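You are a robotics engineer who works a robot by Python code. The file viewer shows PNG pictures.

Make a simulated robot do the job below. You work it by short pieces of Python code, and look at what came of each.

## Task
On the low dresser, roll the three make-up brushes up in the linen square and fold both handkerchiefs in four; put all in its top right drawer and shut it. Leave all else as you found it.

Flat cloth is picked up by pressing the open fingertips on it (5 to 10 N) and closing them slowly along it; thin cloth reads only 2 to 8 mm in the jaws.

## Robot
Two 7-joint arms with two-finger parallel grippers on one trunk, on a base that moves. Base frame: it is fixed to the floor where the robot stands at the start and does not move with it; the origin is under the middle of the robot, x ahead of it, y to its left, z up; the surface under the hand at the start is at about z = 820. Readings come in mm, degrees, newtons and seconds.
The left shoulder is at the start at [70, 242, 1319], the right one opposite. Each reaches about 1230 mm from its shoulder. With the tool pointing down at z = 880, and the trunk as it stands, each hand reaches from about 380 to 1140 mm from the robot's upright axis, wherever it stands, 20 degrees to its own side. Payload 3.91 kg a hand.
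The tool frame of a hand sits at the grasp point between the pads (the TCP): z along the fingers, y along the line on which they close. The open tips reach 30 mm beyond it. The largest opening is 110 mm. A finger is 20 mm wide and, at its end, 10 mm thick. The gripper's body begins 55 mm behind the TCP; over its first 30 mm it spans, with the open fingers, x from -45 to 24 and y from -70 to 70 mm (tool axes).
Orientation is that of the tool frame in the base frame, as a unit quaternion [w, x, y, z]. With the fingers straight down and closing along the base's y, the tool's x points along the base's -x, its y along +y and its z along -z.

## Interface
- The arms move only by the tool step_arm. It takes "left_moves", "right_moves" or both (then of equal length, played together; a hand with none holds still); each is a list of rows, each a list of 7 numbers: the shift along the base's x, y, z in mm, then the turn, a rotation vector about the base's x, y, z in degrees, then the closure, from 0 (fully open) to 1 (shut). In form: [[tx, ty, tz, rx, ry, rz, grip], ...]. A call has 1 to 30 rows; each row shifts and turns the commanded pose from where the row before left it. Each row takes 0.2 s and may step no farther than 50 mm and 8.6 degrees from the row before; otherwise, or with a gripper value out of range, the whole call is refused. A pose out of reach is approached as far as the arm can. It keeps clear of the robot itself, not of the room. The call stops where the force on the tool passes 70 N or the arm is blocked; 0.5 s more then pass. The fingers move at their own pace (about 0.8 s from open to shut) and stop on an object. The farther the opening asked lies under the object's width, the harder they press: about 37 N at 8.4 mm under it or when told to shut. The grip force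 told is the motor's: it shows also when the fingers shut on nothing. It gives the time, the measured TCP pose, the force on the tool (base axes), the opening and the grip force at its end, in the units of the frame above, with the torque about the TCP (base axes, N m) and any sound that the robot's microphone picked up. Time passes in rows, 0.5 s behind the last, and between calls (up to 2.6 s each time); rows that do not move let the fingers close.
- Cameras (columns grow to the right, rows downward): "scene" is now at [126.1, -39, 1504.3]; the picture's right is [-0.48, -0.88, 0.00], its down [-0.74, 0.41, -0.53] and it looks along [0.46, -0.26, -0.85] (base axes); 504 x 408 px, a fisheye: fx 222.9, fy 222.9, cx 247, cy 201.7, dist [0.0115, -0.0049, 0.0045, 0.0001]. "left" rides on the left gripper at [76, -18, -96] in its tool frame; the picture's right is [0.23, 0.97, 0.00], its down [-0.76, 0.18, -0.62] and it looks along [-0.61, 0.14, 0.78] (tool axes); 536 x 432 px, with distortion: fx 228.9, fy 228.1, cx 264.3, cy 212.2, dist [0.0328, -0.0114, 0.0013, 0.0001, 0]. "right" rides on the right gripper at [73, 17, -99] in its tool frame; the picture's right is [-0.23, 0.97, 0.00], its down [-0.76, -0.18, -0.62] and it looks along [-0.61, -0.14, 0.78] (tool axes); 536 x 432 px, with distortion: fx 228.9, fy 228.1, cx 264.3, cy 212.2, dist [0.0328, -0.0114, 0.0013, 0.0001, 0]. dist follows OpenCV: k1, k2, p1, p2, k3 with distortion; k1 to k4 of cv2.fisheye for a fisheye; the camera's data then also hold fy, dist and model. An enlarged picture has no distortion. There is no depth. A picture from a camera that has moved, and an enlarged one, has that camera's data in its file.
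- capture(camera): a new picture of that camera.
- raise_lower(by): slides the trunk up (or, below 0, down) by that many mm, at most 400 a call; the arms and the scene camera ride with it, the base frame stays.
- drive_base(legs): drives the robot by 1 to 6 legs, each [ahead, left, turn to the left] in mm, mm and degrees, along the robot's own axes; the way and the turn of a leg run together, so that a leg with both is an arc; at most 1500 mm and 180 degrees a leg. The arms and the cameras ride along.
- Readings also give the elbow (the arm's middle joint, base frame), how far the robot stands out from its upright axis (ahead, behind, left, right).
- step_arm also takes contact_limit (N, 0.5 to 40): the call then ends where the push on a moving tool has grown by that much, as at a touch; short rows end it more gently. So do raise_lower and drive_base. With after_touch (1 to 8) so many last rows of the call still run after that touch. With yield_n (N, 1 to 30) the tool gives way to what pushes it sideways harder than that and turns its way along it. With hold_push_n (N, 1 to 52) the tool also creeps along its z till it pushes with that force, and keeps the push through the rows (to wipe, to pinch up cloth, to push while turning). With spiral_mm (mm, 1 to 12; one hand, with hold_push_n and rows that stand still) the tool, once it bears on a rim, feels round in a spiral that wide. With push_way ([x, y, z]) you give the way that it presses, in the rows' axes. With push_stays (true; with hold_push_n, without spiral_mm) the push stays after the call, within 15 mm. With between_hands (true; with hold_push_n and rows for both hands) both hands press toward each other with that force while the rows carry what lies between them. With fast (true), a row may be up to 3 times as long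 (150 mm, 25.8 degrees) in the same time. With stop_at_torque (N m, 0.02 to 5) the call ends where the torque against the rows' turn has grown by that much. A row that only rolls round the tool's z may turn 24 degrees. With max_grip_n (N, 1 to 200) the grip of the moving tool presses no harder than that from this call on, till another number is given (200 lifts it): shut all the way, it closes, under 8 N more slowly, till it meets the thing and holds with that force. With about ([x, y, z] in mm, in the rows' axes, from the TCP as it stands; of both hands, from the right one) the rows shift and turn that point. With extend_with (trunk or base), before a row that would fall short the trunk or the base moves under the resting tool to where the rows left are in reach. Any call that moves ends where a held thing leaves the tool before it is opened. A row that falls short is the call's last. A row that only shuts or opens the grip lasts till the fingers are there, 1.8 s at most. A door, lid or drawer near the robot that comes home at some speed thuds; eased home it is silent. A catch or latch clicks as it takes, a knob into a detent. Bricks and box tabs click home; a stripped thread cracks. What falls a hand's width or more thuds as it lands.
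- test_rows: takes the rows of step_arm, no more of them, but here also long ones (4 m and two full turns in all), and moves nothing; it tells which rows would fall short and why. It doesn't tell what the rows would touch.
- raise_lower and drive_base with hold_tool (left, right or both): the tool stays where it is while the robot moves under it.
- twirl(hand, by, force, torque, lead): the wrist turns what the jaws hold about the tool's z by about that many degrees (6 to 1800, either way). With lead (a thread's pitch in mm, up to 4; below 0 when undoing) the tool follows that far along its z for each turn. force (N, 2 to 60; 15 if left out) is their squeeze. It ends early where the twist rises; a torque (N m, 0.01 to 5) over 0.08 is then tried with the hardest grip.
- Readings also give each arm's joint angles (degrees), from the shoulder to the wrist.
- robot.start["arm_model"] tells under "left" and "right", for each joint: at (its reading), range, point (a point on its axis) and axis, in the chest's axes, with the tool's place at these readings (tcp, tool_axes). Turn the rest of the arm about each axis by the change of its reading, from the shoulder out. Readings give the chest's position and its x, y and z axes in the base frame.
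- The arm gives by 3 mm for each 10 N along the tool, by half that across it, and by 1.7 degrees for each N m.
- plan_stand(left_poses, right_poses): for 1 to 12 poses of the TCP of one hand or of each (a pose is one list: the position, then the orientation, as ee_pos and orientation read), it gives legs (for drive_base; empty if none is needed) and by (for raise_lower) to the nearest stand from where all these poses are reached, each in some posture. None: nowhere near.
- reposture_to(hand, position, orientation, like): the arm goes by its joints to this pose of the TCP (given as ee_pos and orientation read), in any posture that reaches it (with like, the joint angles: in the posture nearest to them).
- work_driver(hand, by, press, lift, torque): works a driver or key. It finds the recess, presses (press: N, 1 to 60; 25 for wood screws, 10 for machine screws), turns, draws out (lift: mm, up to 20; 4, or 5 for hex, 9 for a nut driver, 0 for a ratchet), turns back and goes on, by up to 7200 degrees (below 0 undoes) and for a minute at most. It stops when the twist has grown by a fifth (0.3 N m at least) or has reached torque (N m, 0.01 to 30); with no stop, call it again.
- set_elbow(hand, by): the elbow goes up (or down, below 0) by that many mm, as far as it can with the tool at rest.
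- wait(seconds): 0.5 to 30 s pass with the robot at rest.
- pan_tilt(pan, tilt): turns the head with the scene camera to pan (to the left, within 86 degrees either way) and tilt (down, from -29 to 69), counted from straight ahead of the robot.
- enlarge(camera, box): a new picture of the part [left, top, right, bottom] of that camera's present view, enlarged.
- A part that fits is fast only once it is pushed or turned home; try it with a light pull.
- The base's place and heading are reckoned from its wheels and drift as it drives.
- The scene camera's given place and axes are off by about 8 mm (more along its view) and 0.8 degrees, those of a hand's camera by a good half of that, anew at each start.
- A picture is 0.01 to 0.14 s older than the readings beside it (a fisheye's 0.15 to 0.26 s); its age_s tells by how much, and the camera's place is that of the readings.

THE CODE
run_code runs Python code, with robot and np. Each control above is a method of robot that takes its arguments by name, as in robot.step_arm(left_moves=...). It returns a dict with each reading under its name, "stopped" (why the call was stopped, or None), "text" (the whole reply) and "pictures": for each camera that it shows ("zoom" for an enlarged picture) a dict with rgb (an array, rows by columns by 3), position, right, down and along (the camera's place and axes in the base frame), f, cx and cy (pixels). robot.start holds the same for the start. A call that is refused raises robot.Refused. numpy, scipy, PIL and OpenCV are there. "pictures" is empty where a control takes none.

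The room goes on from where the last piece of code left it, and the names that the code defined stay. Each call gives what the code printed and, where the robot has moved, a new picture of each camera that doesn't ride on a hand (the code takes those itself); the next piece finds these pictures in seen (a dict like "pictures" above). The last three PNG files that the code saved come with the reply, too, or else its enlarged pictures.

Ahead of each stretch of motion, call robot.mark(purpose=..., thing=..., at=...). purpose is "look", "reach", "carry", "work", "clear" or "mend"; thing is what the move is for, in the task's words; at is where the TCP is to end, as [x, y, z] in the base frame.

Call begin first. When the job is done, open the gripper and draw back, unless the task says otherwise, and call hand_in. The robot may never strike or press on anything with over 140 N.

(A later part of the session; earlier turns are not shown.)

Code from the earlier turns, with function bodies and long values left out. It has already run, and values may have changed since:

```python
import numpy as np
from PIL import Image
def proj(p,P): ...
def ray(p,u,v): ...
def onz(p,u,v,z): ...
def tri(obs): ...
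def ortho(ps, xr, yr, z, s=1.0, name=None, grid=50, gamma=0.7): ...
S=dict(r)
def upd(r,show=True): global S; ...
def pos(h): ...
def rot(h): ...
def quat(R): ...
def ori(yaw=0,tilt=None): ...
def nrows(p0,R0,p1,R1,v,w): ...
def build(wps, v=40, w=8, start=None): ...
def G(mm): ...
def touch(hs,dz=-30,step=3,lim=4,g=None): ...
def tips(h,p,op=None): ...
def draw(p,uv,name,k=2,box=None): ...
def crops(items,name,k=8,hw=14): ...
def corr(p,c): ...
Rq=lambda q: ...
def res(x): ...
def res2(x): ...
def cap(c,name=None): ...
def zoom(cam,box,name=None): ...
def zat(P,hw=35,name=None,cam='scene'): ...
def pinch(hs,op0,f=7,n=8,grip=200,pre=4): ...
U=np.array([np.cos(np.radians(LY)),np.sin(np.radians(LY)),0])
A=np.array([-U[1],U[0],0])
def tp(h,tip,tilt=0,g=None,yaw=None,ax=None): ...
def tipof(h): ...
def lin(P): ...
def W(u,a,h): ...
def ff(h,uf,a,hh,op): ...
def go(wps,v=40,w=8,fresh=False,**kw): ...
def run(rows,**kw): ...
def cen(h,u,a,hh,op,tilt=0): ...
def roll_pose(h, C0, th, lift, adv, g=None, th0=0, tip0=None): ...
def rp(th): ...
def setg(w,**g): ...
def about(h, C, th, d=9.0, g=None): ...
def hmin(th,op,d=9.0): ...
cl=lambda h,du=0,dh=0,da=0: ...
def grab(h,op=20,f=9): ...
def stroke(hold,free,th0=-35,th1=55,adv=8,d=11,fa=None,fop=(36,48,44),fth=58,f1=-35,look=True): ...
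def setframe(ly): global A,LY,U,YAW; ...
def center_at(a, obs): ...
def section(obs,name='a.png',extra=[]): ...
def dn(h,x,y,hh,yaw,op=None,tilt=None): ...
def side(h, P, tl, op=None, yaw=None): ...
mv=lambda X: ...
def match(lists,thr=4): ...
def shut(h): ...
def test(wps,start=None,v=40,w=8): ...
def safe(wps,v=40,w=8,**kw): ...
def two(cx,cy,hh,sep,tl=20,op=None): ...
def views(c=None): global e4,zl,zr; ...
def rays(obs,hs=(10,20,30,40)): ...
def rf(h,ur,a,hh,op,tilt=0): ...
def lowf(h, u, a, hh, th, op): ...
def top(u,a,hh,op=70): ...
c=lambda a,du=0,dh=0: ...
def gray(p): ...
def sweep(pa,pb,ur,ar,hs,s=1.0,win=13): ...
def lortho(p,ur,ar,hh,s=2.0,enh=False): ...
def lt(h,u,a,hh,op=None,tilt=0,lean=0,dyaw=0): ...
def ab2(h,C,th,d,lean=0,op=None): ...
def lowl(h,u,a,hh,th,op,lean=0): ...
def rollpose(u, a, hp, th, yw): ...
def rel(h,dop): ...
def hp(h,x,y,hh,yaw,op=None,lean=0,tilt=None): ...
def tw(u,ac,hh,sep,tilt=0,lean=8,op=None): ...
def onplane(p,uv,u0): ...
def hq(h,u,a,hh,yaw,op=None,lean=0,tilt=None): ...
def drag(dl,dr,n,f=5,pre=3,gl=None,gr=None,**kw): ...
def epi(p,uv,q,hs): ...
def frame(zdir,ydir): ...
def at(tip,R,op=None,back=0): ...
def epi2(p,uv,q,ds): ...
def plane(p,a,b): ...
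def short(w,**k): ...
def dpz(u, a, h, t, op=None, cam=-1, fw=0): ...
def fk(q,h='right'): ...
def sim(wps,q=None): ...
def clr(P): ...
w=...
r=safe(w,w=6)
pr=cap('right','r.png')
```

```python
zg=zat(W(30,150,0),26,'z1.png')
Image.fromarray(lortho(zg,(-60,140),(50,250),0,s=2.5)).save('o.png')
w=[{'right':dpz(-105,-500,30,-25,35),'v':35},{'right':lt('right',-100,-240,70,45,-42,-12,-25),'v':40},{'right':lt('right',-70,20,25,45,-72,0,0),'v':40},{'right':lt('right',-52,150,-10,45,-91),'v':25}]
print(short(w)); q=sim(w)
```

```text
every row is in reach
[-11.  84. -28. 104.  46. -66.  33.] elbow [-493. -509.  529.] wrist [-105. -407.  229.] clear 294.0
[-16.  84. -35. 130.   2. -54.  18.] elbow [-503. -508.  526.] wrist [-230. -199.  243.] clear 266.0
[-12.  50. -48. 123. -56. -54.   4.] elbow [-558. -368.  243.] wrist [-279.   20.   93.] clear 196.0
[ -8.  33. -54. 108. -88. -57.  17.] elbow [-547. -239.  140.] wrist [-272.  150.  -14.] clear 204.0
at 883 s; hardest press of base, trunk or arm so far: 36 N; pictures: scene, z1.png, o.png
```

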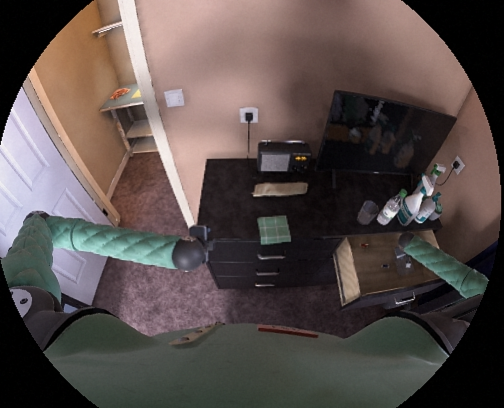

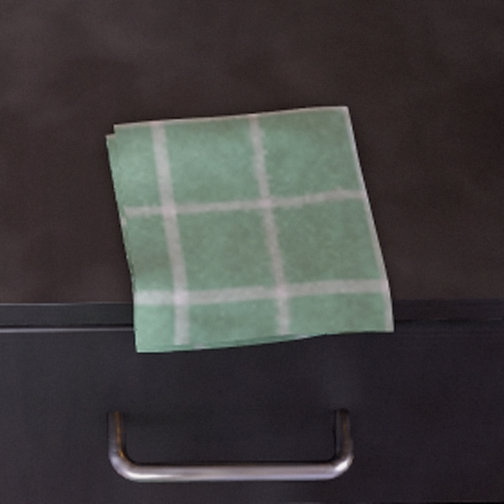

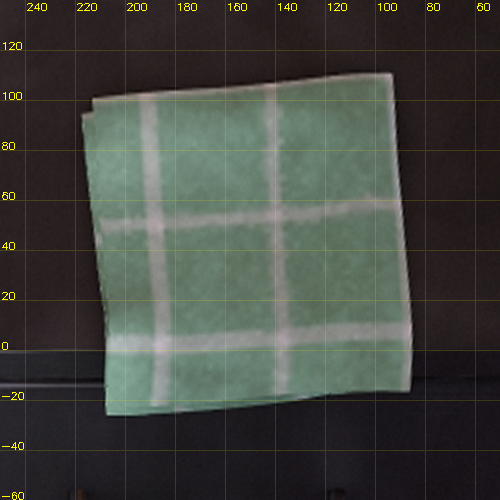

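```python
w[-1]={'right':lt('right',-42,150,-8,45,-91),'v':25}
robot.mark(purpose='reach',thing='green handkerchief',at=list(w[-1]['right'][0]))
r=safe(w,w=7,fresh=True)
print(lin(tipof('right')),S['right_opening'],lin(S['right_elbow']),S['right_joint angles'])
zr=zoom('right',[170,40,370,240],'r.png'); zs=zat(W(10,150,0),24,'z1.png')
```

```text
t 889.4 stopped: None
  left [480.7, 709.6, 970.9] [0.271, 0.699, 0.629, 0.208] F [-0.5, -0.1, -0.5] open 39.8 gf 0.1
  right [468.4, 454.5, 811.3] [-0.484, 0.475, -0.512, 0.527] F [-0.8, 0.2, -1.6] open 43.7 gf 0.1
   ["right joints allow a turn about the tool's z of: [150.0, -190.0]", 'hardest press of base, trunk or arm so far: 36 N', 'stops so far: 6']
[-41.5 149.3  -8. ] 43.7 [-541.9 -239.3  140. ] [-7.4, 32.9, -54.0, 107.7, -88.3, -57.2, 17.0]
at 889 s; hardest press of base, trunk or arm so far: 36 N; pictures: scene, r.png, z1.png
```

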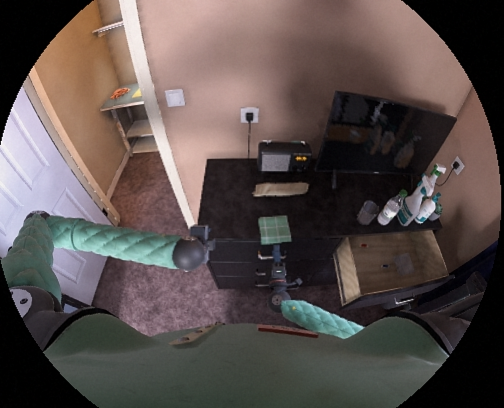

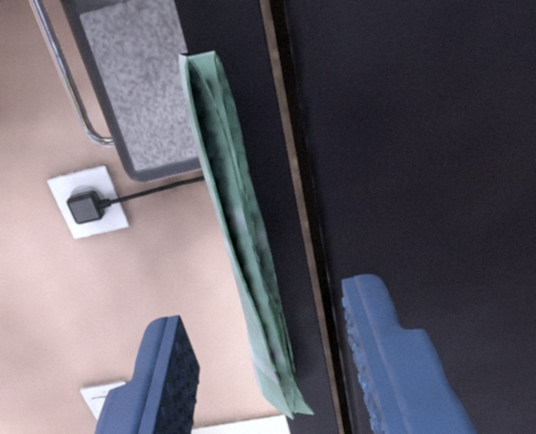

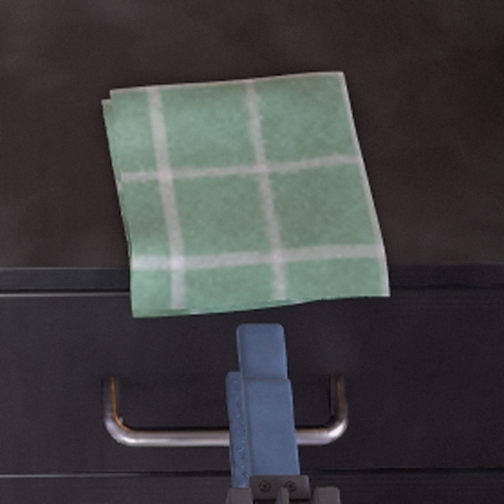

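```python
def ona(p,uv,a0):
    o=lin(p['position']); d=ray(p,*uv); d=np.array([d@U,d@A,d[2]]); return o+d*(a0-o[1])/d[1]
for a_,b_ in [((186,56),(388,296)),((313,413),(133,317)),((292,418),(133,315))]:
    X,e=tri([(zr,*a_),(zs,*b_)]); print(lin(X).round(1),np.round(e,1))
print([ona(zr,(295,372),a0).round(0) for a0 in (203,208,213)],[ona(zr,(215,52),a0).round(0) for a0 in (85,88,91)])
z1=zoom('right',[235,165,305,235],'r.png'); z2=zoom('right',[205,55,285,135],'r2.png')
for im,nm in ((z1,'r.png'),(z2,'r2.png')):
    Image.fromarray((255*(im['rgb']/255.)**0.65).astype(np.uint8)).resize((804,651),Image.BICUBIC).save(nm)
```

```text
[-14.4  85.5  -3.9] [0.4 0.4]
[-18.8 206.6 -15.6] [0.4 0.4]
[-20.9 206.5  -7.8] [0.5 0.5]
[array([  3., 203., -10.]), array([  9., 208., -10.]), array([ 16., 213.,  -9.])] [array([-26.,  85., -12.]), array([12., 88., -8.]), array([49., 91., -4.])]
at 889 s; hardest press of base, trunk or arm so far: 36 N; pictures: r.png, r2.png
```

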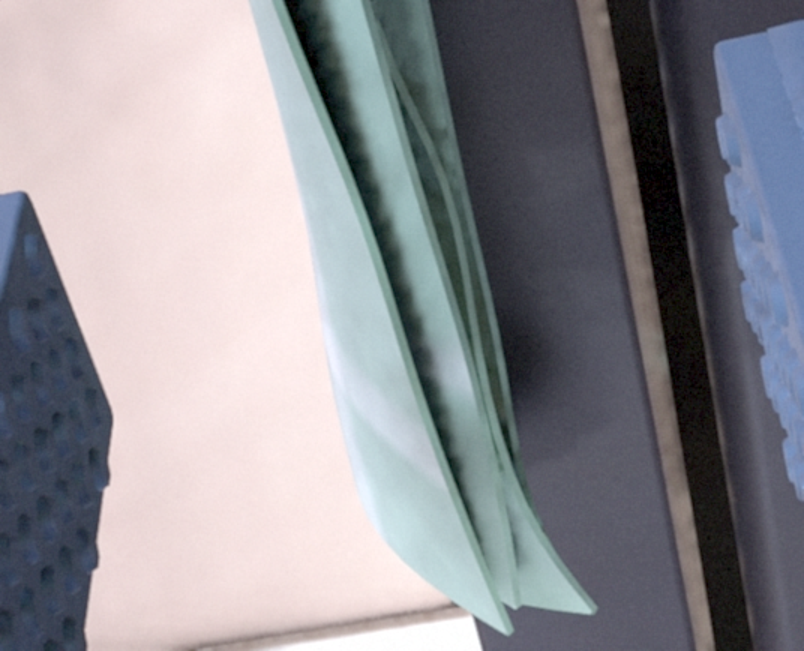

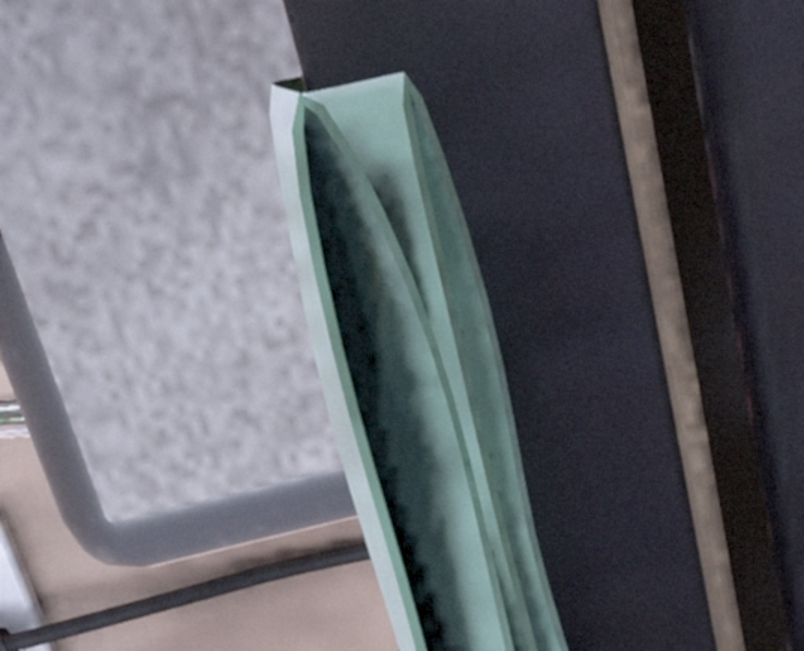

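```python
robot.mark(purpose='reach',thing='green handkerchief',at=list(lt('right',0,152,4,45,-91)[0]))
r=go([{'right':lt('right',-22,152,2,None,-91),'v':10},{'right':lt('right',-8,152,4,None,-91),'v':7}])
r=go([{'right':lt('right',2,152,4,None,-91)}],v=2,contact_limit=2)
print(r['stopped'],lin(tipof('right')),S['right_force'])
zr2=zoom('right',[200,90,400,290],'r.png'); zs=zat(W(10,150,0),24,'z1.png')
Image.fromarray((255*(zr2['rgb']/255.)**0.65).astype(np.uint8)).resize((1072,868),Image.BICUBIC).save('r.png')
```

```text
t 890.9 stopped: None
  left [480.6, 709.5, 971.0] [0.271, 0.699, 0.629, 0.208] F [-0.5, 0.1, -0.3] open 39.8 gf 0.0
  right [501.9, 453.7, 822.8] [-0.484, 0.474, -0.513, 0.527] F [-0.6, -0.2, -1.7] open 43.7 gf 0.0
   ["right joints allow a turn about the tool's z of: [150.0, -190.0]", 'hardest press of base, trunk or arm so far: 36 N', 'stops so far: 6']
t 892.4 stopped: stopped in row 5 (right hand): the force on the tool changed by as much as was asked; the commanded pose now lies on the row's line, as far along as the tool got
  left [480.8, 709.5, 971.0] [0.271, 0.699, 0.629, 0.208] F [-0.5, 0.0, -0.4] open 39.8 gf 0.1
  right [507.7, 452.7, 822.8] [-0.484, 0.475, -0.513, 0.527] F [-0.6, 0.3, -1.5] open 43.7 gf 0.0
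   ["right joints allow a turn about the tool's z of: [150.0, -190.0]", 'hardest press of base, trunk or arm so far: 36 N', 'stops so far: 6', "stopped in row 5 (right hand): the force on the tool changed by as much as was asked; the commanded pose now lies on the row's line, as far along as the tool got"]
stopped in row 5 (right hand): the force on the tool changed by as much as was asked; the commanded pose now lies on the row's line, as far along as the tool got [ -2.2 150.6   3.5] [-0.6, 0.3, -1.5]
at 892 s; hardest press of base, trunk or arm so far: 36 N; pictures: scene, z1.png, r.png
```

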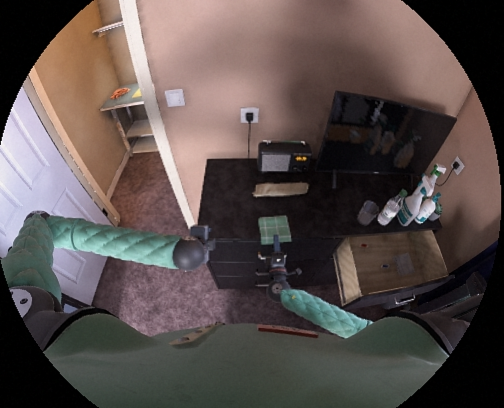

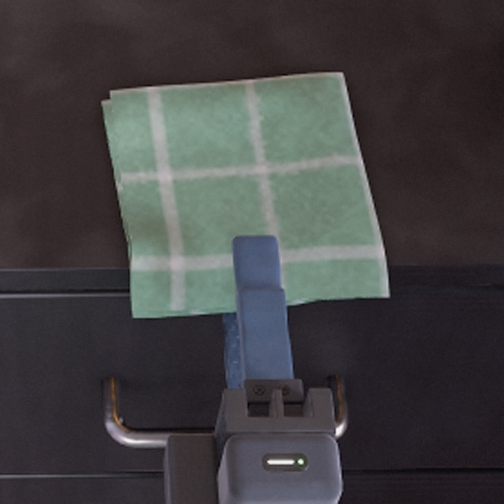

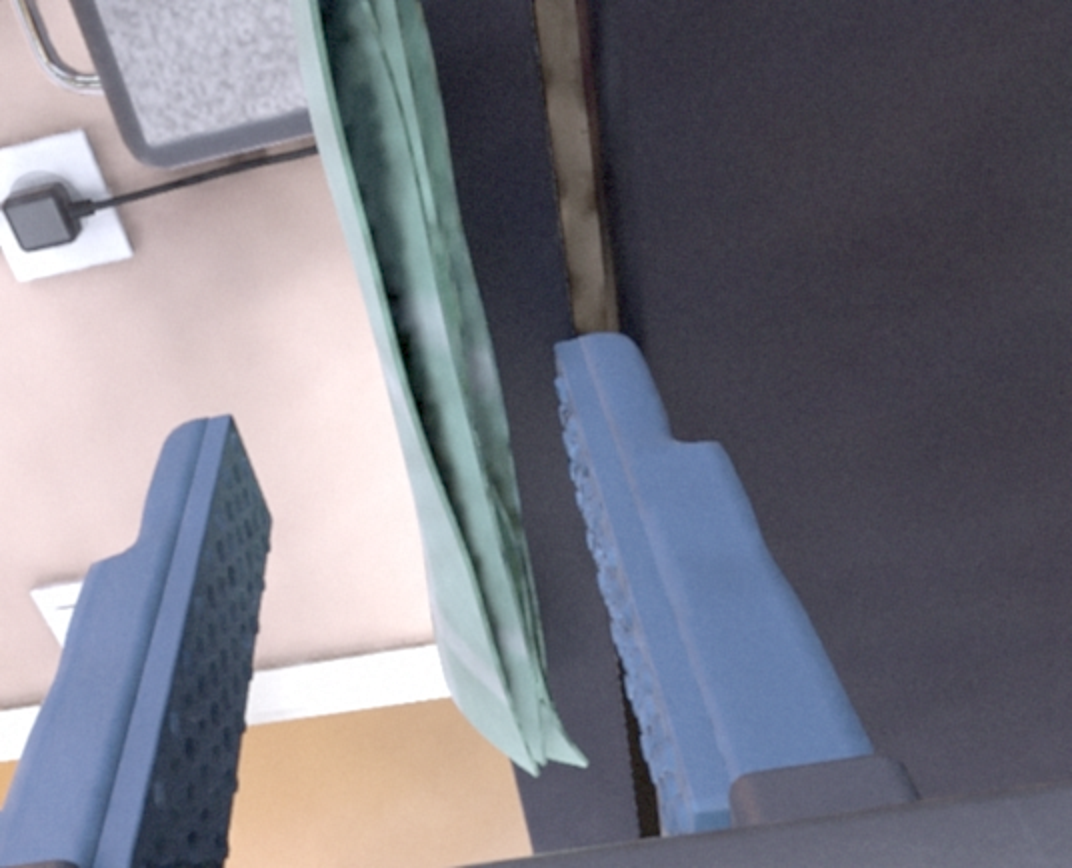

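```python
for a_,b_ in [((295,372),(274,339)),((313,413),(293,382)),((292,418),(268,388))]:
    X,e=tri([(zr,*a_),(zr2,*b_)]); print(lin(X).round(1),np.round(e,1))
for uv in [(245,170),(255,225),(262,270)]:
    print([onplane(zr2,uv,u0).round(0) for u0 in (-2,-8,-14)])
z1=zoom('right',[262,165,312,245],'r.png')
Image.fromarray((255*(z1['rgb']/255.)**0.6).astype(np.uint8)).resize((1072,868),Image.BICUBIC).save('r.png')
```

```text
[-19.8 185.  -12.6] [0.1 0.1]
[-19.4 206.5 -15.8] [0. 0.]
[-20.8 206.   -7.7] [0.1 0.1]
[array([ -2., 139., -13.]), array([ -8., 135., -13.]), array([-14., 132., -13.])]
[array([ -2., 156., -13.]), array([ -8., 152., -13.]), array([-14., 148., -13.])]
[array([ -2., 173., -12.]), array([ -8., 168., -12.]), array([-14., 163., -13.])]
at 892 s; hardest press of base, trunk or arm so far: 36 N; pictures: r.png
```

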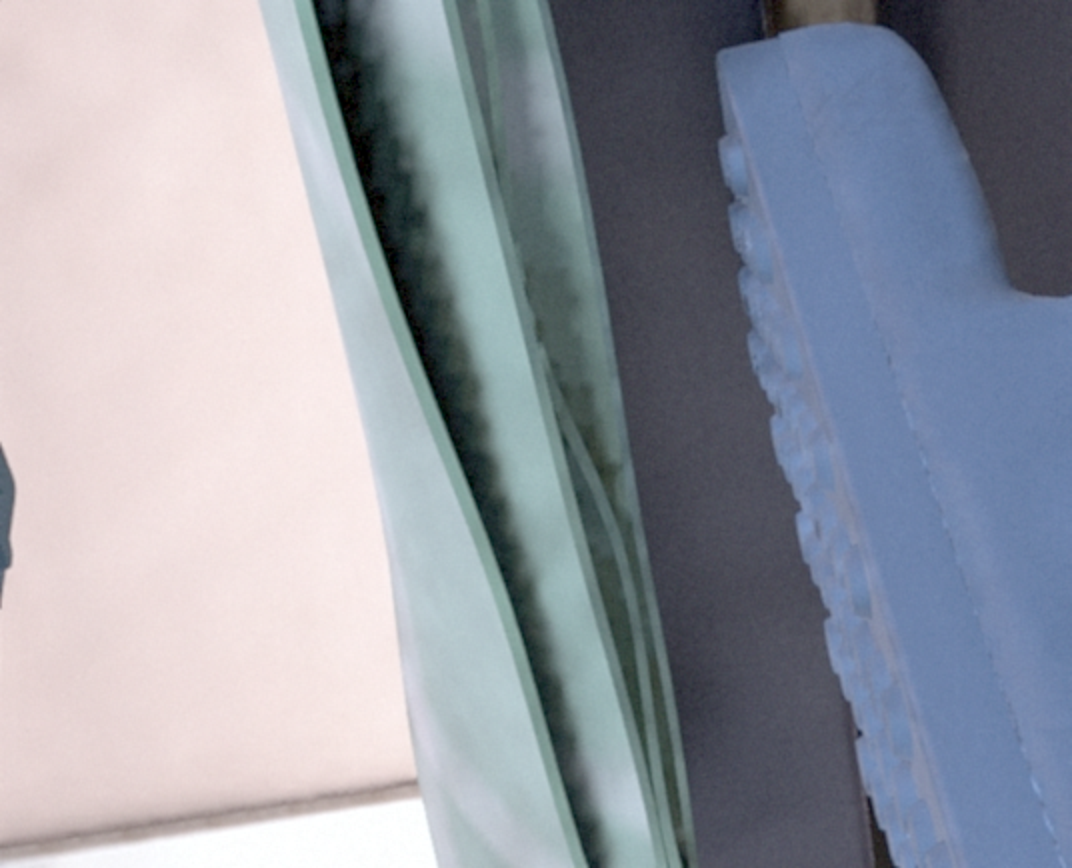

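```python
r=go([{'right':lt('right',-3.5,151,3,22,-91),'n':3},{'right':lt('right',-3.5,151,2,0,-91),'n':3},{'right':(None,None,1),'n':2}],v=5,max_grip_n=200,fresh=True)
print(r['stopped'],lin(tipof('right')),S['right_force'],S['right_opening'],S['right_gripper_force'])
zr=zoom('right',[200,110,360,270],'r.png'); zs=zat(W(10,150,0),24,'z1.png')
w=[{'right':lt('right',-12,150,55,None,-78),'v':15},{'right':lt('right',-45,120,115,None,-55),'v':20},{'right':lt('right',-90,-60,110,None,-35,10,-35),'v':35}]
w2=w+[{'right':dpz(-90,-262,75,22),'v':35}]
print(short(w2)); q=sim(w2+[{'right':dpz(-90,-262,-130,33)},{'right':dpz(-90,-355,-228,45)}])
```

```text
t 894.7 stopped: None
  left [480.6, 709.5, 971.0] [0.271, 0.699, 0.629, 0.208] F [-0.4, 0.0, -0.3] open 39.8 gf 0.1
  right [506.1, 453.7, 822.3] [-0.484, 0.474, -0.516, 0.524] F [-0.5, 0.4, -1.3] open 3.1 gf 36.5
   ["right joints allow a turn about the tool's z of: [150.0, -190.0]", 'hardest press of base, trunk or arm so far: 36 N', 'stops so far: 6']
None [ -3.9 151.4   2.8] [-0.5, 0.4, -1.3] 3.1 36.5
every row is in reach
[ -5.  34. -50. 119. -59. -55.  -7.] elbow [-523. -251.  149.] wrist [-227.  150.  101.] clear 214.0
[ -1.  41. -48. 135. -22. -72. -27.] elbow [-490. -300.  183.] wrist [-225.  120.  241.] clear 254.0
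[-21.  65. -21. 138.  10. -51.   6.] elbow [-566. -451.  374.] wrist [-232.  -91.  275.] clear 310.0
[-20.  79. -12. 111.  91. -58.  13.] elbow [-513. -498.  498.] wrist [ -90. -344.  279.] clear 344.0
[ -9.  57. -21.  87.  92. -63.  -9.] elbow [-522. -416.  305.] wrist [ -90. -382.   55.] clear 150.0
[  3.  47. -21.  53. 102. -77. -38.] elbow [-455. -354.  233.] wrist [ -90. -511.  -72.] clear 69.0
at 895 s; hardest press of base, trunk or arm so far: 36 N; pictures: scene, r.png, z1.png
```

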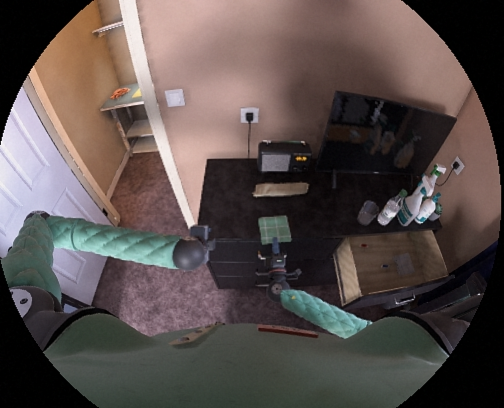

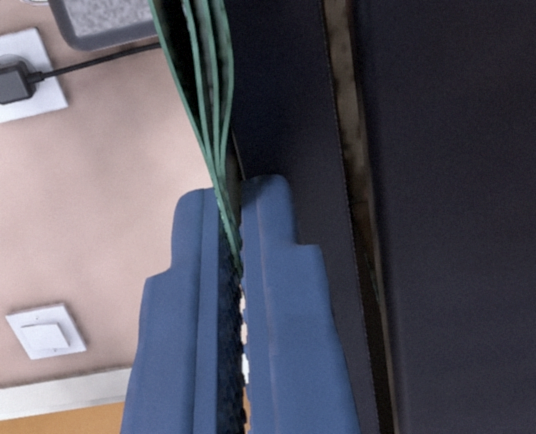

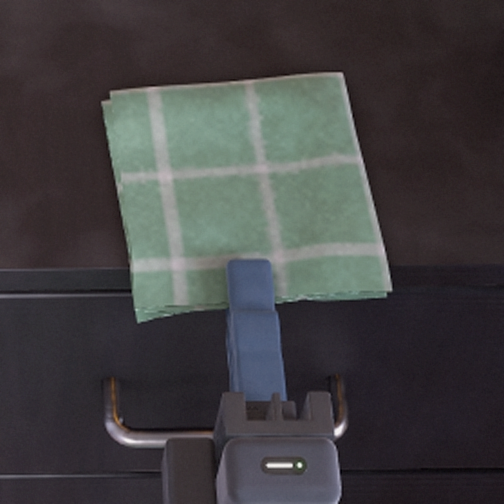

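```python
w2=w+[{'right':dpz(-88,-250,80,26),'v':35}]
robot.mark(purpose='carry',thing='green handkerchief',at=list(w2[-1]['right'][0]))
r=safe(w2,w=6)
print(lin(tipof('right')),S['right_opening'],lin(S['right_elbow']),S['right_joint angles'])
zr=zoom('right',[160,20,380,260],'r.png'); zs=zat(tipof('right')-[0,0,45],18,'z1.png')
```

```text
t 902.7 stopped: None
  left [480.4, 707.9, 971.3] [0.271, 0.699, 0.628, 0.209] F [-0.1, 0.3, -0.4] open 39.8 gf 0.0
  right [420.0, 46.4, 927.1] [0.007, 0.041, 0.973, 0.226] F [0.4, -0.9, 0.7] open 3.1 gf 37.0
   ["right joints allow a turn about the tool's z of: [160.0, -180.0]", 'hardest press of base, trunk or arm so far: 36 N', 'stops so far: 6']
[ -87.8 -248.1   80.2] 3.1 [-517.3 -501.1  494. ] [-22.8, 78.8, -7.8, 112.7, 94.7, -58.2, 11.9]
at 903 s; hardest press of base, trunk or arm so far: 36 N; pictures: scene, r.png, z1.png
```

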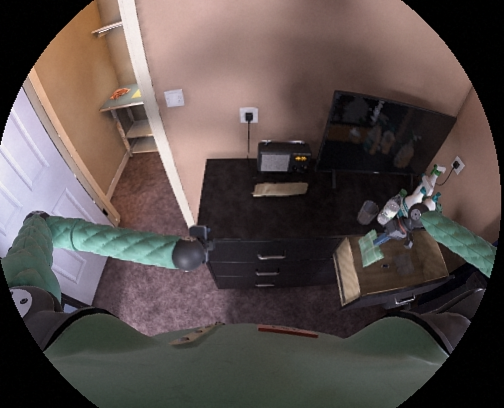

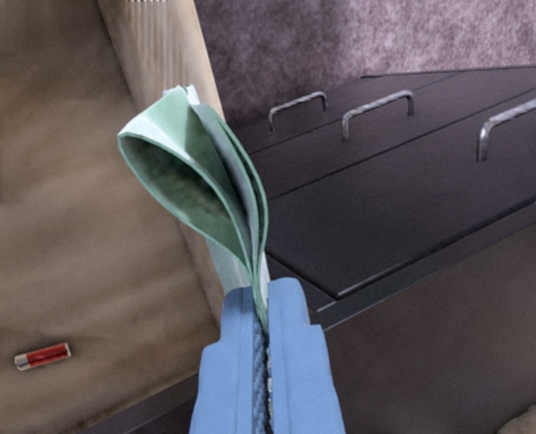

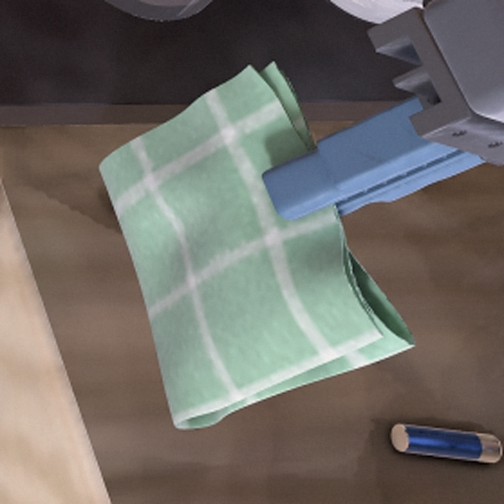

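```python
X,e=tri([(zr,182,87),(zs,177,427)]); print(lin(X).round(0),e)
print(onplane(zs,(100,170),-28).round(0))
w=[{'right':dpz(-84,-252,-50,30),'v':25},{'right':dpz(-82,-250,-128,32),'v':16},{'right':dpz(-82,-264,-155,35),'v':9},{'right':dpz(-82,-298,-178,38),'v':10},{'right':dpz(-82,-332,-197,41),'v':10},{'right':dpz(-82,-348,-207,42),'v':8}]
q=sim(w+[{'right':dpz(-82,-351,-227,43)}]); print(short(w))
```

```text
[-145. -224.  -22.] [0.5439381307866331, 0.5439381307866776]
[ -28. -225.  -10.]
[-12.  63. -18.  98.  90. -62.   1.] elbow [-527. -451.  356.] wrist [ -84. -362.  141.] clear 222.0
[ -8.  56. -21.  89.  89. -63.  -6.] elbow [-519. -416.  299.] wrist [ -82. -367.   59.] clear 155.0
[ -7.  54. -21.  82.  93. -64. -13.] elbow [-513. -402.  279.] wrist [ -82. -390.   25.] clear 129.0
[ -5.  52. -20.  74.  96. -68. -21.] elbow [-502. -390.  264.] wrist [ -82. -433.   -5.] clear 109.0
[ -2.  50. -20.  65.  99. -72. -28.] elbow [-484. -378.  250.] wrist [ -82. -476.  -31.] clear 93.0
[  0.  49. -20.  61. 100. -74. -32.] elbow [-473. -372.  244.] wrist [ -82. -495.  -43.] clear 87.0
[  2.  47. -20.  56. 100. -75. -35.] elbow [-458. -359.  232.] wrist [ -82. -501.  -66.] clear 74.0
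every row is in reach
at 904 s; hardest press of base, trunk or arm so far: 36 N; pictures: scene
```

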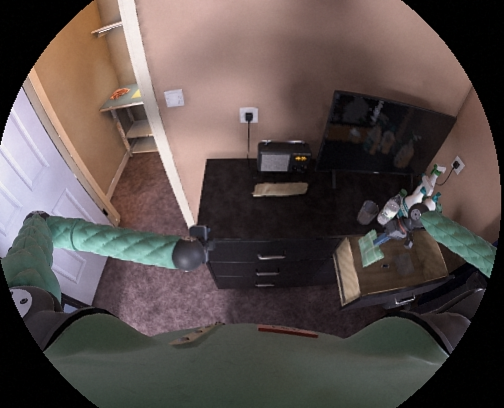

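```python
w[0]={'right':dpz(-84,-262,-40,29),'v':25}; w[1]={'right':dpz(-82,-258,-128,31),'v':16}; w[2]={'right':dpz(-82,-270,-155,35),'v':9}
robot.mark(purpose='carry',thing='green handkerchief',at=list(dpz(-82,-351,-227,43)[0]))
r=safe(w,w=6)
print(lin(tipof('right')),S['right_opening'],lin(S['right_elbow']),S['right_joint angles'],clr(fk(S['right_joint angles'])[0]))
pr=cap('right','r.png'); zs=zat(W(-82,-330,-200),18,'z1.png')
```

```text
t 909.8 stopped: None
  left [480.4, 707.7, 971.2] [0.271, 0.699, 0.628, 0.209] F [0.1, 0.5, -0.4] open 39.8 gf 0.1
  right [417.0, -58.9, 635.8] [0.012, 0.038, 0.933, 0.359] F [1.1, -0.8, 0.5] open 3.1 gf 36.8
   ["right joints allow a turn about the tool's z of: [200.0, -140.0]", 'hardest press of base, trunk or arm so far: 36 N', 'stops so far: 6']
[ -82.6 -346.4 -206.5] 3.1 [-480.1 -374.8  247. ] [-1.4, 49.2, -18.8, 62.5, 100.2, -73.7, -30.9] 86.57079135223007
at 910 s; hardest press of base, trunk or arm so far: 36 N; pictures: scene, r.png, z1.png
```

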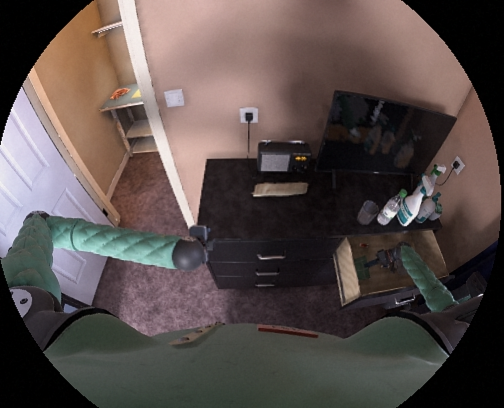

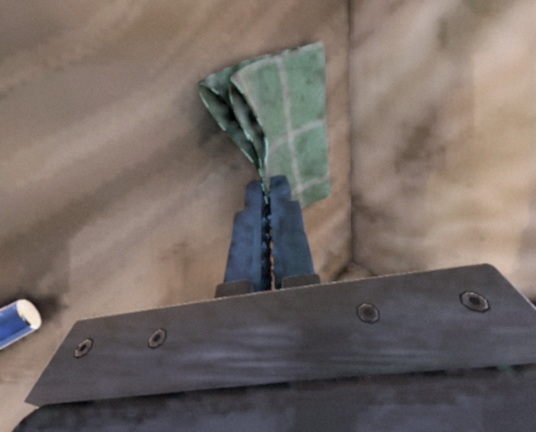

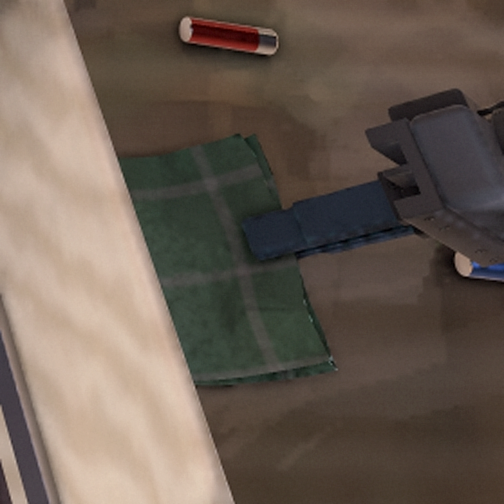

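```python
r=go([{'right':dpz(-82,-350,-227,43)}],v=5,contact_limit=3)
print(r['stopped'],lin(tipof('right')),S['right_force'])
if not r['stopped']:
    w=[{'right':dpz(-82,-352,-223,43,24),'n':3},{'right':dpz(-82,-372,-213,42,24),'v':7},{'right':dpz(-84,-388,-190,39,24),'v':12},{'right':dpz(-90,-370,-110,24,30),'v':25}]
    robot.mark(purpose='clear',thing='green handkerchief',at=list(w[-1]['right'][0]))
    r=safe(w,w=6)
pr=cap('right','r.png'); zs=zat(W(-90,-450,-235),30,'z1.png')
Image.fromarray(lortho(pr,(-220,80),(-540,-180),-236,s=2,enh=True)).save('o.png')
```

```text
t 911.2 stopped: None
  left [480.4, 707.6, 971.3] [0.271, 0.699, 0.628, 0.208] F [-0.1, 0.5, -0.4] open 39.8 gf 0.1
  right [417.2, -61.9, 615.7] [0.015, 0.036, 0.929, 0.368] F [0.6, -1.0, 0.9] open 3.1 gf 36.8
   ["right joints allow a turn about the tool's z of: [210.0, -130.0]", 'hardest press of base, trunk or arm so far: 36 N', 'stops so far: 6']
None [ -82.  -348.9 -226.2] [0.6, -1.0, 0.9]
t 914.5 stopped: None
  left [480.4, 707.9, 971.2] [0.271, 0.699, 0.628, 0.209] F [-0.2, 0.2, -0.7] open 39.8 gf 0.1
  right [407.9, -72.4, 737.9] [0.007, 0.039, 0.977, 0.208] F [0.5, -1.1, 0.7] open 28.9 gf 0.0
   ["right joints allow a turn about the tool's z of: [180.0, -160.0]", 'hardest press of base, trunk or arm so far: 36 N', 'stops so far: 6']
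at 914 s; hardest press of base, trunk or arm so far: 36 N; pictures: scene, r.png, z1.png, o.png
```

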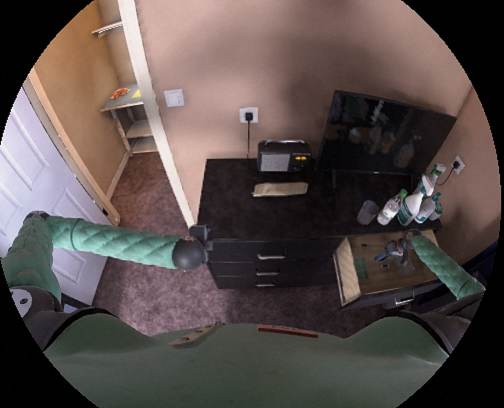

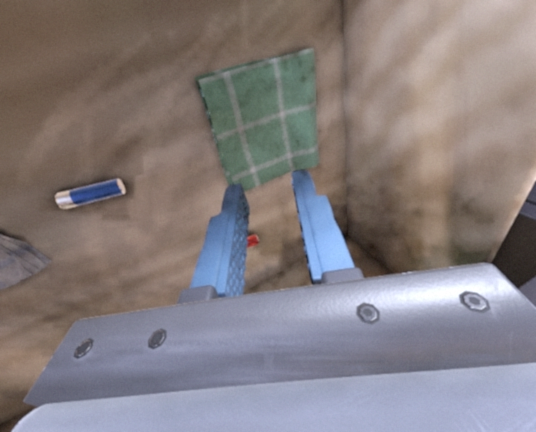

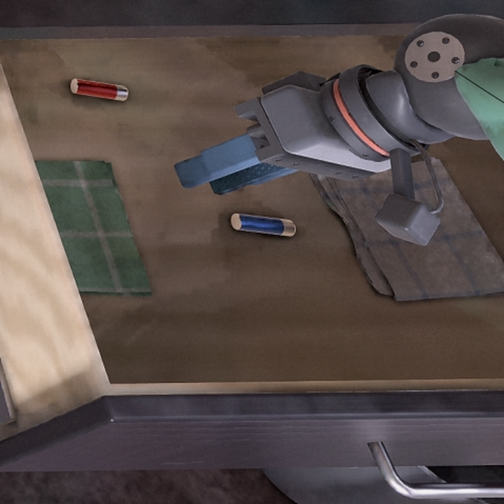

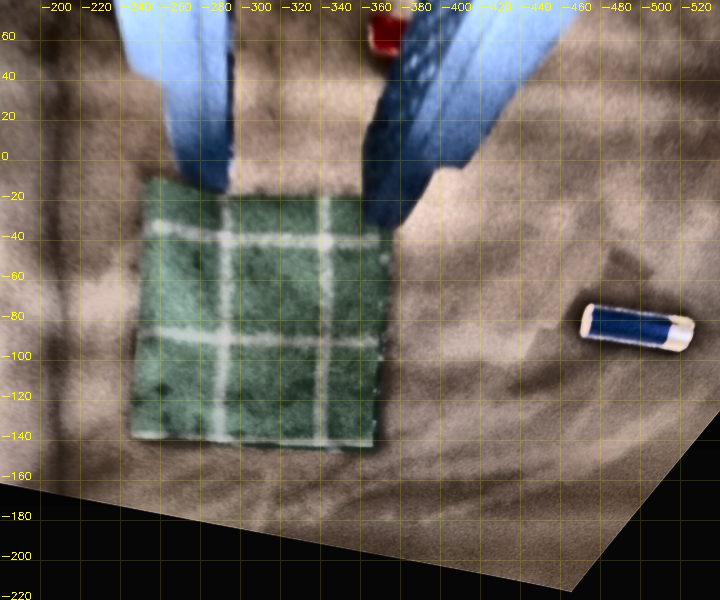

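```python
zs=zat(W(250,110,10),34,'z1.png')
Image.fromarray(lortho(zs,(180,330),(-60,280),12,s=3,enh=True)).save('o.png')
```

```text
at 914 s; hardest press of base, trunk or arm so far: 36 N; pictures: z1.png, o.png
```

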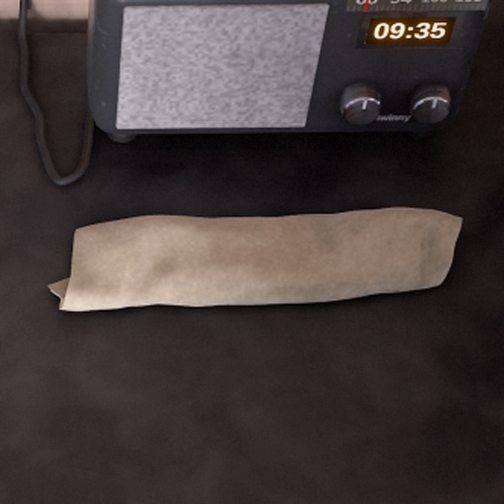

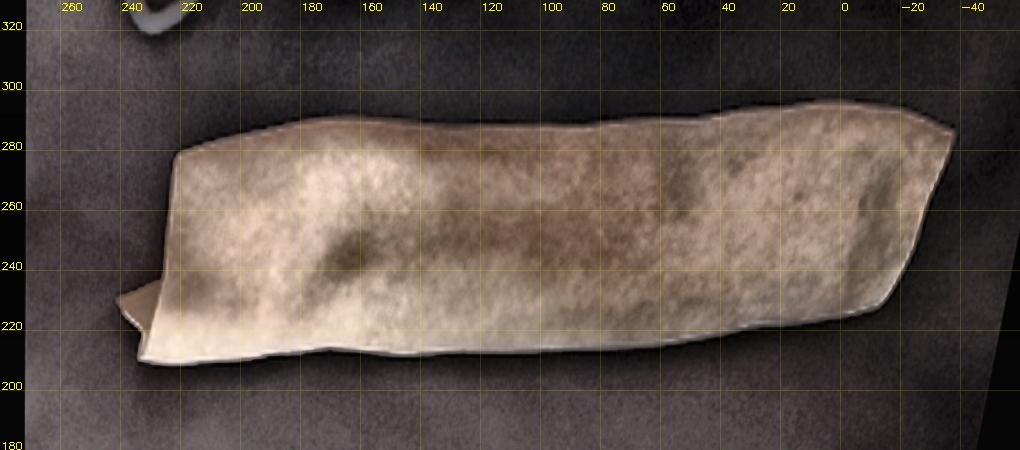

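```python
pl=cap('left','l.png'); print(lin(pl['position']),proj(pl,W(250,110,10)),proj(pl,W(250,230,10)))
u,v=proj(pl,W(250,130,10)); 
try:
    zl=zoom('left',[max(0,u-60),max(0,v-50),min(536,u+60),min(432,v+50)],'l2.png')
except Exception as e: print(e)
```

```text
[-152.4  476.9  215.4] [302.4 218.2] [321.1 179.4]
at 914 s; hardest press of base, trunk or arm so far: 36 N; pictures: l.png, l2.png
```

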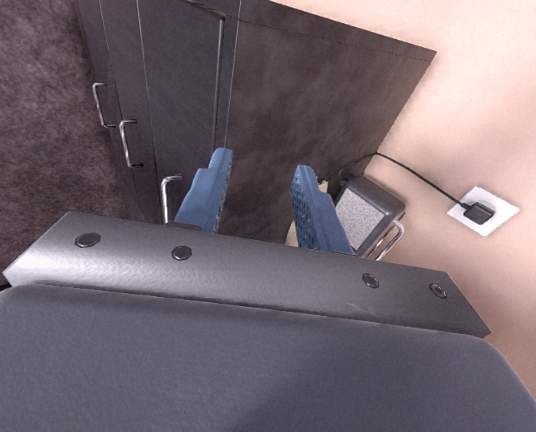

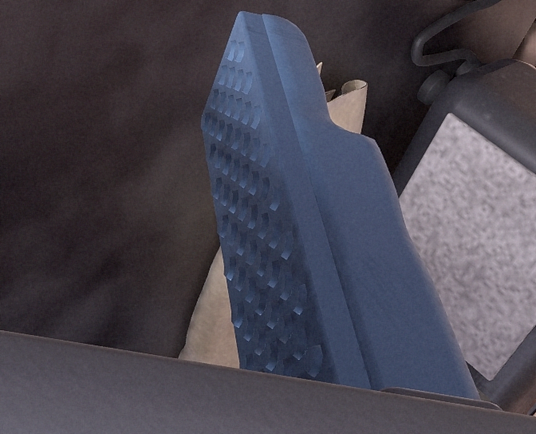

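```python
w=[{'right':dpz(-95,-330,50,14,40),'v':35},{'right':lt('right',-60,-120,100,55,-16,10,-55),'v':40},{'right':lt('right',120,30,105,70,-10,5,-20),'v':40},{'right':lt('right',248,105,70,80,0,0,-2),'v':30}]
print(short(w)); q=sim(w)
print('then'); q=sim([{'right':lt('right',248,105,4,80,0,0,-2)},{'right':lt('right',230,105,70,None,0,0,-2)},{'right':lt('right',-110,-100,80,None,0,0,-2)},{'right':lt('right',-165,-460,40,None,5,0,-2)},{'right':lt('right',-165,-480,-200,None,14,0,-2)},{'right':lt('right',-195,-480,-236,None,16,0,-2)}],q)
```

```text
every row is in reach
[-22.  82. -12. 108.  86. -57.  13.] elbow [-509. -506.  516.] wrist [ -95. -383.  263.] clear 328.0
[-11.  68. -21. 131.  37. -61.  14.] elbow [-517. -469.  393.] wrist [-150. -142.  300.] clear 338.0
[ 28.  43. -44. 112.  45. -88. -24.] elbow [-288. -327.  259.] wrist [ 75.  12. 320.] clear 281.0
[ 44.  28. -54.  85.  49. -95. -47.] elbow [-146. -203.  270.] wrist [248. 105. 290.] clear 312.0
then
[ 42.  26. -55.  80.  47. -90. -49.] elbow [-156. -190.  252.] wrist [248. 105. 224.] clear 292.0
[ 43.  29. -54.  88.  49. -96. -45.] elbow [-156. -212.  266.] wrist [230. 105. 290.] clear 305.0
[ 13.  69. -46. 129.  54. -81. -36.] elbow [-434. -468.  400.] wrist [-110. -100.  300.] clear 352.0
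[  2.  94. -49. 104.  83. -49. -74.] elbow [-487. -514.  621.] wrist [-146. -460.  259.] clear 302.0
[  7.  67. -51.  74.  74. -59. -86.] elbow [-457. -459.  375.] wrist [-112. -480.   13.] clear 130.0
[  6.  65. -52.  71.  73. -58. -87.] elbow [-460. -449.  354.] wrist [-134. -480.  -25.] clear 91.0
at 914 s; hardest press of base, trunk or arm so far: 36 N; pictures: scene
```

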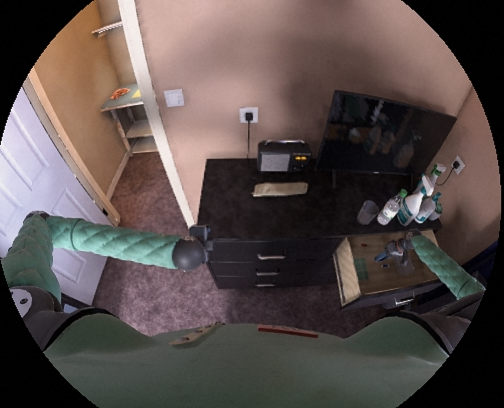

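```python
robot.mark(purpose='reach',thing='linen roll with the brushes',at=list(w[-1]['right'][0]))
r=safe(w,w=7.5,fresh=True)
print(lin(tipof('right')),S['right_opening'],lin(S['right_elbow']),S['right_joint angles'])
pr=cap('right','r.png'); zr=zoom('right',[120,0,420,300],'r2.png')
Image.fromarray(np.vstack([lortho(pr,(190,320),(-60,280),hh,s=3,enh=True) for hh in (4,20)])).save('o.png'); print(lin(pr['position']))
```

```text
t 920.7 stopped: None
  left [480.6, 709.5, 971.2] [0.271, 0.699, 0.629, 0.208] F [0.1, 0.4, -0.4] open 39.8 gf 0.2
  right [783.8, 384.5, 920.5] [0.001, -0.667, 0.745, 0.002] F [0.0, -1.1, 0.7] open 81.1 gf 0.1
   ["right joints allow a turn about the tool's z of: [260.0, -130.0]", 'hardest press of base, trunk or arm so far: 36 N', 'stops so far: 6']
[248.3 104.4  70.5] 81.1 [-151.  -209.5  269. ] [43.3, 28.3, -53.0, 87.2, 49.5, -95.6, -46.1]
[231.6  29.  189.7]
at 921 s; hardest press of base, trunk or arm so far: 36 N; pictures: scene, r.png, r2.png, o.png
```

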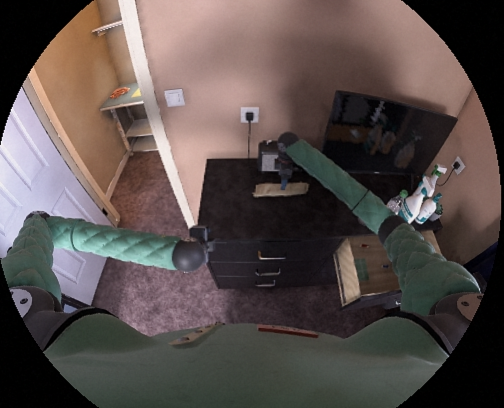

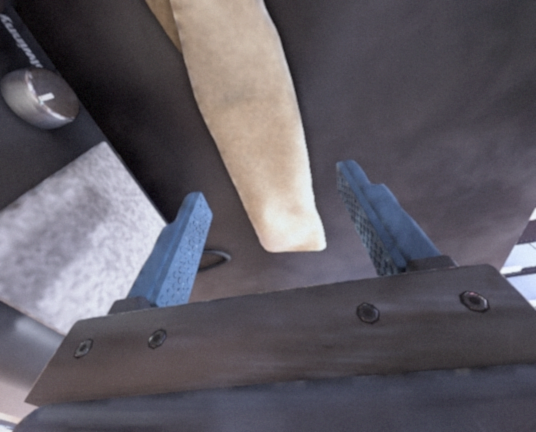

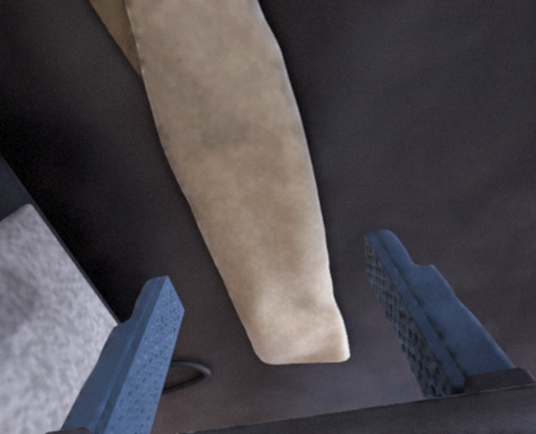

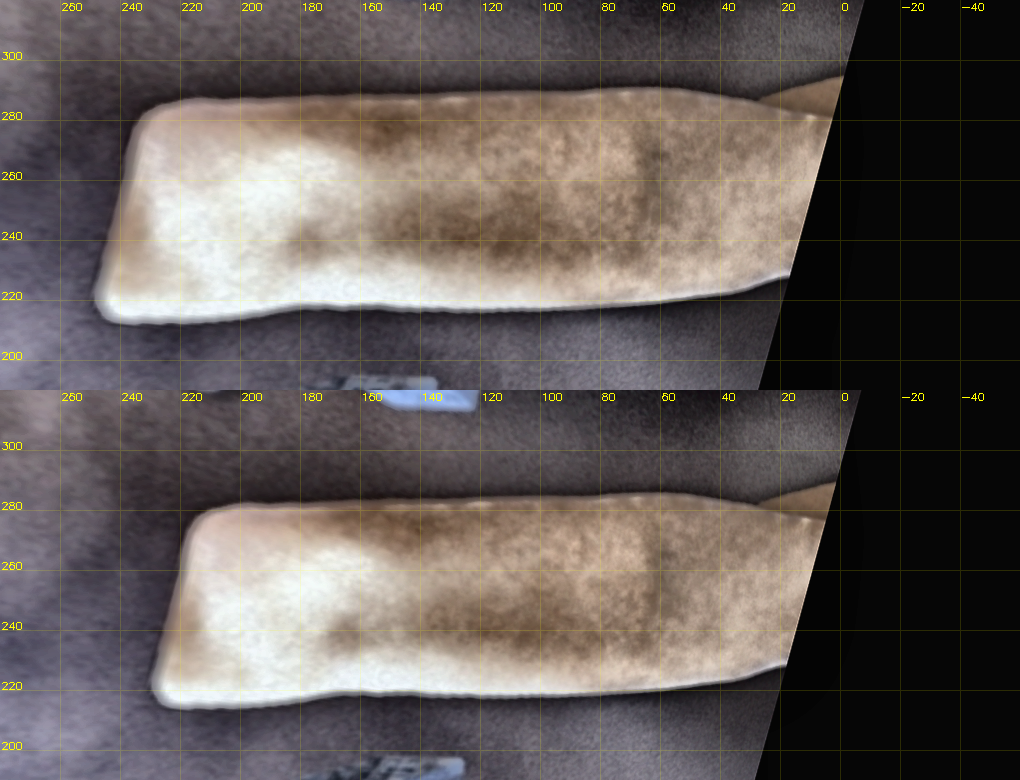

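```python
robot.mark(purpose='reach',thing='linen roll with the brushes',at=list(lt('right',252,102,3,86,-2,0,-1)[0]))
r=go([{'right':lt('right',252,102,22,88,-2,0,-1),'v':16}])
r=go([{'right':lt('right',252,102,3.5,88,-2,0,-1)}],v=5,contact_limit=3)
print(r['stopped'],lin(tipof('right')),S['right_force'],S['right_opening'])
pr=cap('right','r.png'); zs=zat(W(250,110,10),34,'z1.png')
```

```text
t 922.1 stopped: None
  left [480.6, 709.6, 971.1] [0.271, 0.699, 0.629, 0.208] F [0.1, 0.4, -0.4] open 39.8 gf 0.1
  right [785.8, 381.5, 872.1] [0.013, -0.672, 0.741, -0.013] F [-0.3, -1.3, 0.9] open 88.9 gf 0.0
   ["right joints allow a turn about the tool's z of: [250.0, -130.0]", 'hardest press of base, trunk or arm so far: 36 N', 'stops so far: 6']
t 923.4 stopped: None
  left [480.7, 709.6, 971.1] [0.271, 0.699, 0.629, 0.208] F [0.0, 0.4, -0.4] open 39.8 gf 0.2
  right [786.1, 381.6, 853.8] [0.012, -0.672, 0.741, -0.012] F [0.3, -1.3, 0.7] open 88.9 gf 0.0
   ["right joints allow a turn about the tool's z of: [250.0, -130.0]", 'hardest press of base, trunk or arm so far: 36 N', 'stops so far: 6']
None [251.9 101.6   3.8] [0.3, -1.3, 0.7] 88.9
at 923 s; hardest press of base, trunk or arm so far: 36 N; pictures: scene, r.png, z1.png
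```

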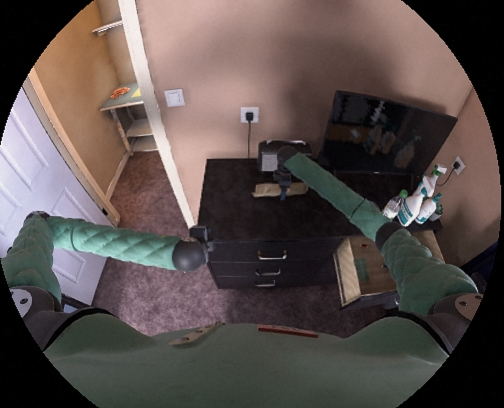

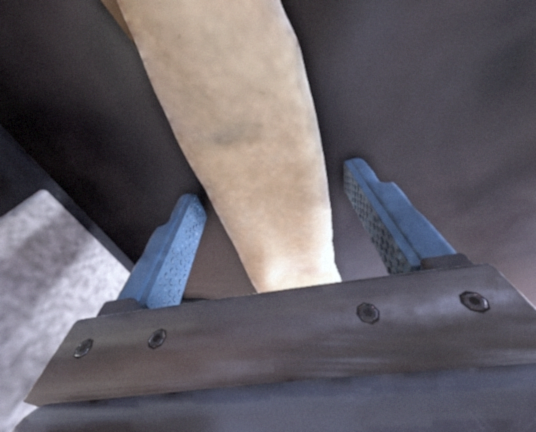

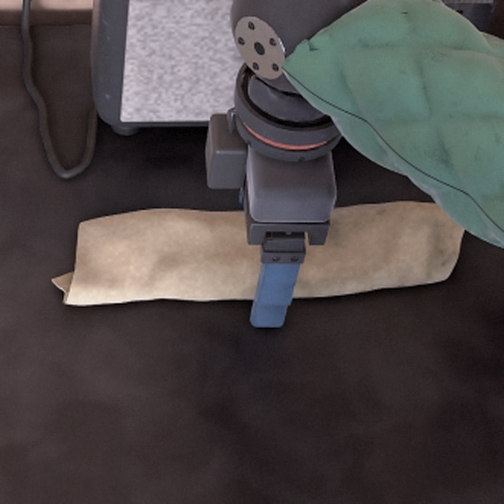

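```python
r=go([{'right':lt('right',254,102,3.5,68,-2,0,-1),'n':3},{'right':lt('right',262,102,3.2,42,-2,0,-1),'n':7}],max_grip_n=10)
print(r['stopped'],lin(tipof('right')),S['right_force'],S['right_opening'],S['right_gripper_force'])
pr=cap('right','r.png'); zs=zat(W(250,110,10),34,'z1.png')
```

```text
t 927.1 stopped: None
  left [480.6, 709.6, 971.2] [0.271, 0.699, 0.629, 0.208] F [-0.2, 0.4, -0.5] open 39.8 gf 0.1
  right [796.1, 380.8, 853.8] [0.013, -0.672, 0.74, -0.012] F [-0.4, -1.2, 0.3] open 41.7 gf 0.1
   ["right joints allow a turn about the tool's z of: [260.0, -130.0]", 'hardest press of base, trunk or arm so far: 36 N', 'stops so far: 6']
None [262.  101.7   3.8] [-0.4, -1.2, 0.3] 41.7 0.1
at 927 s; hardest press of base, trunk or arm so far: 36 N; pictures: scene, r.png, z1.png
```

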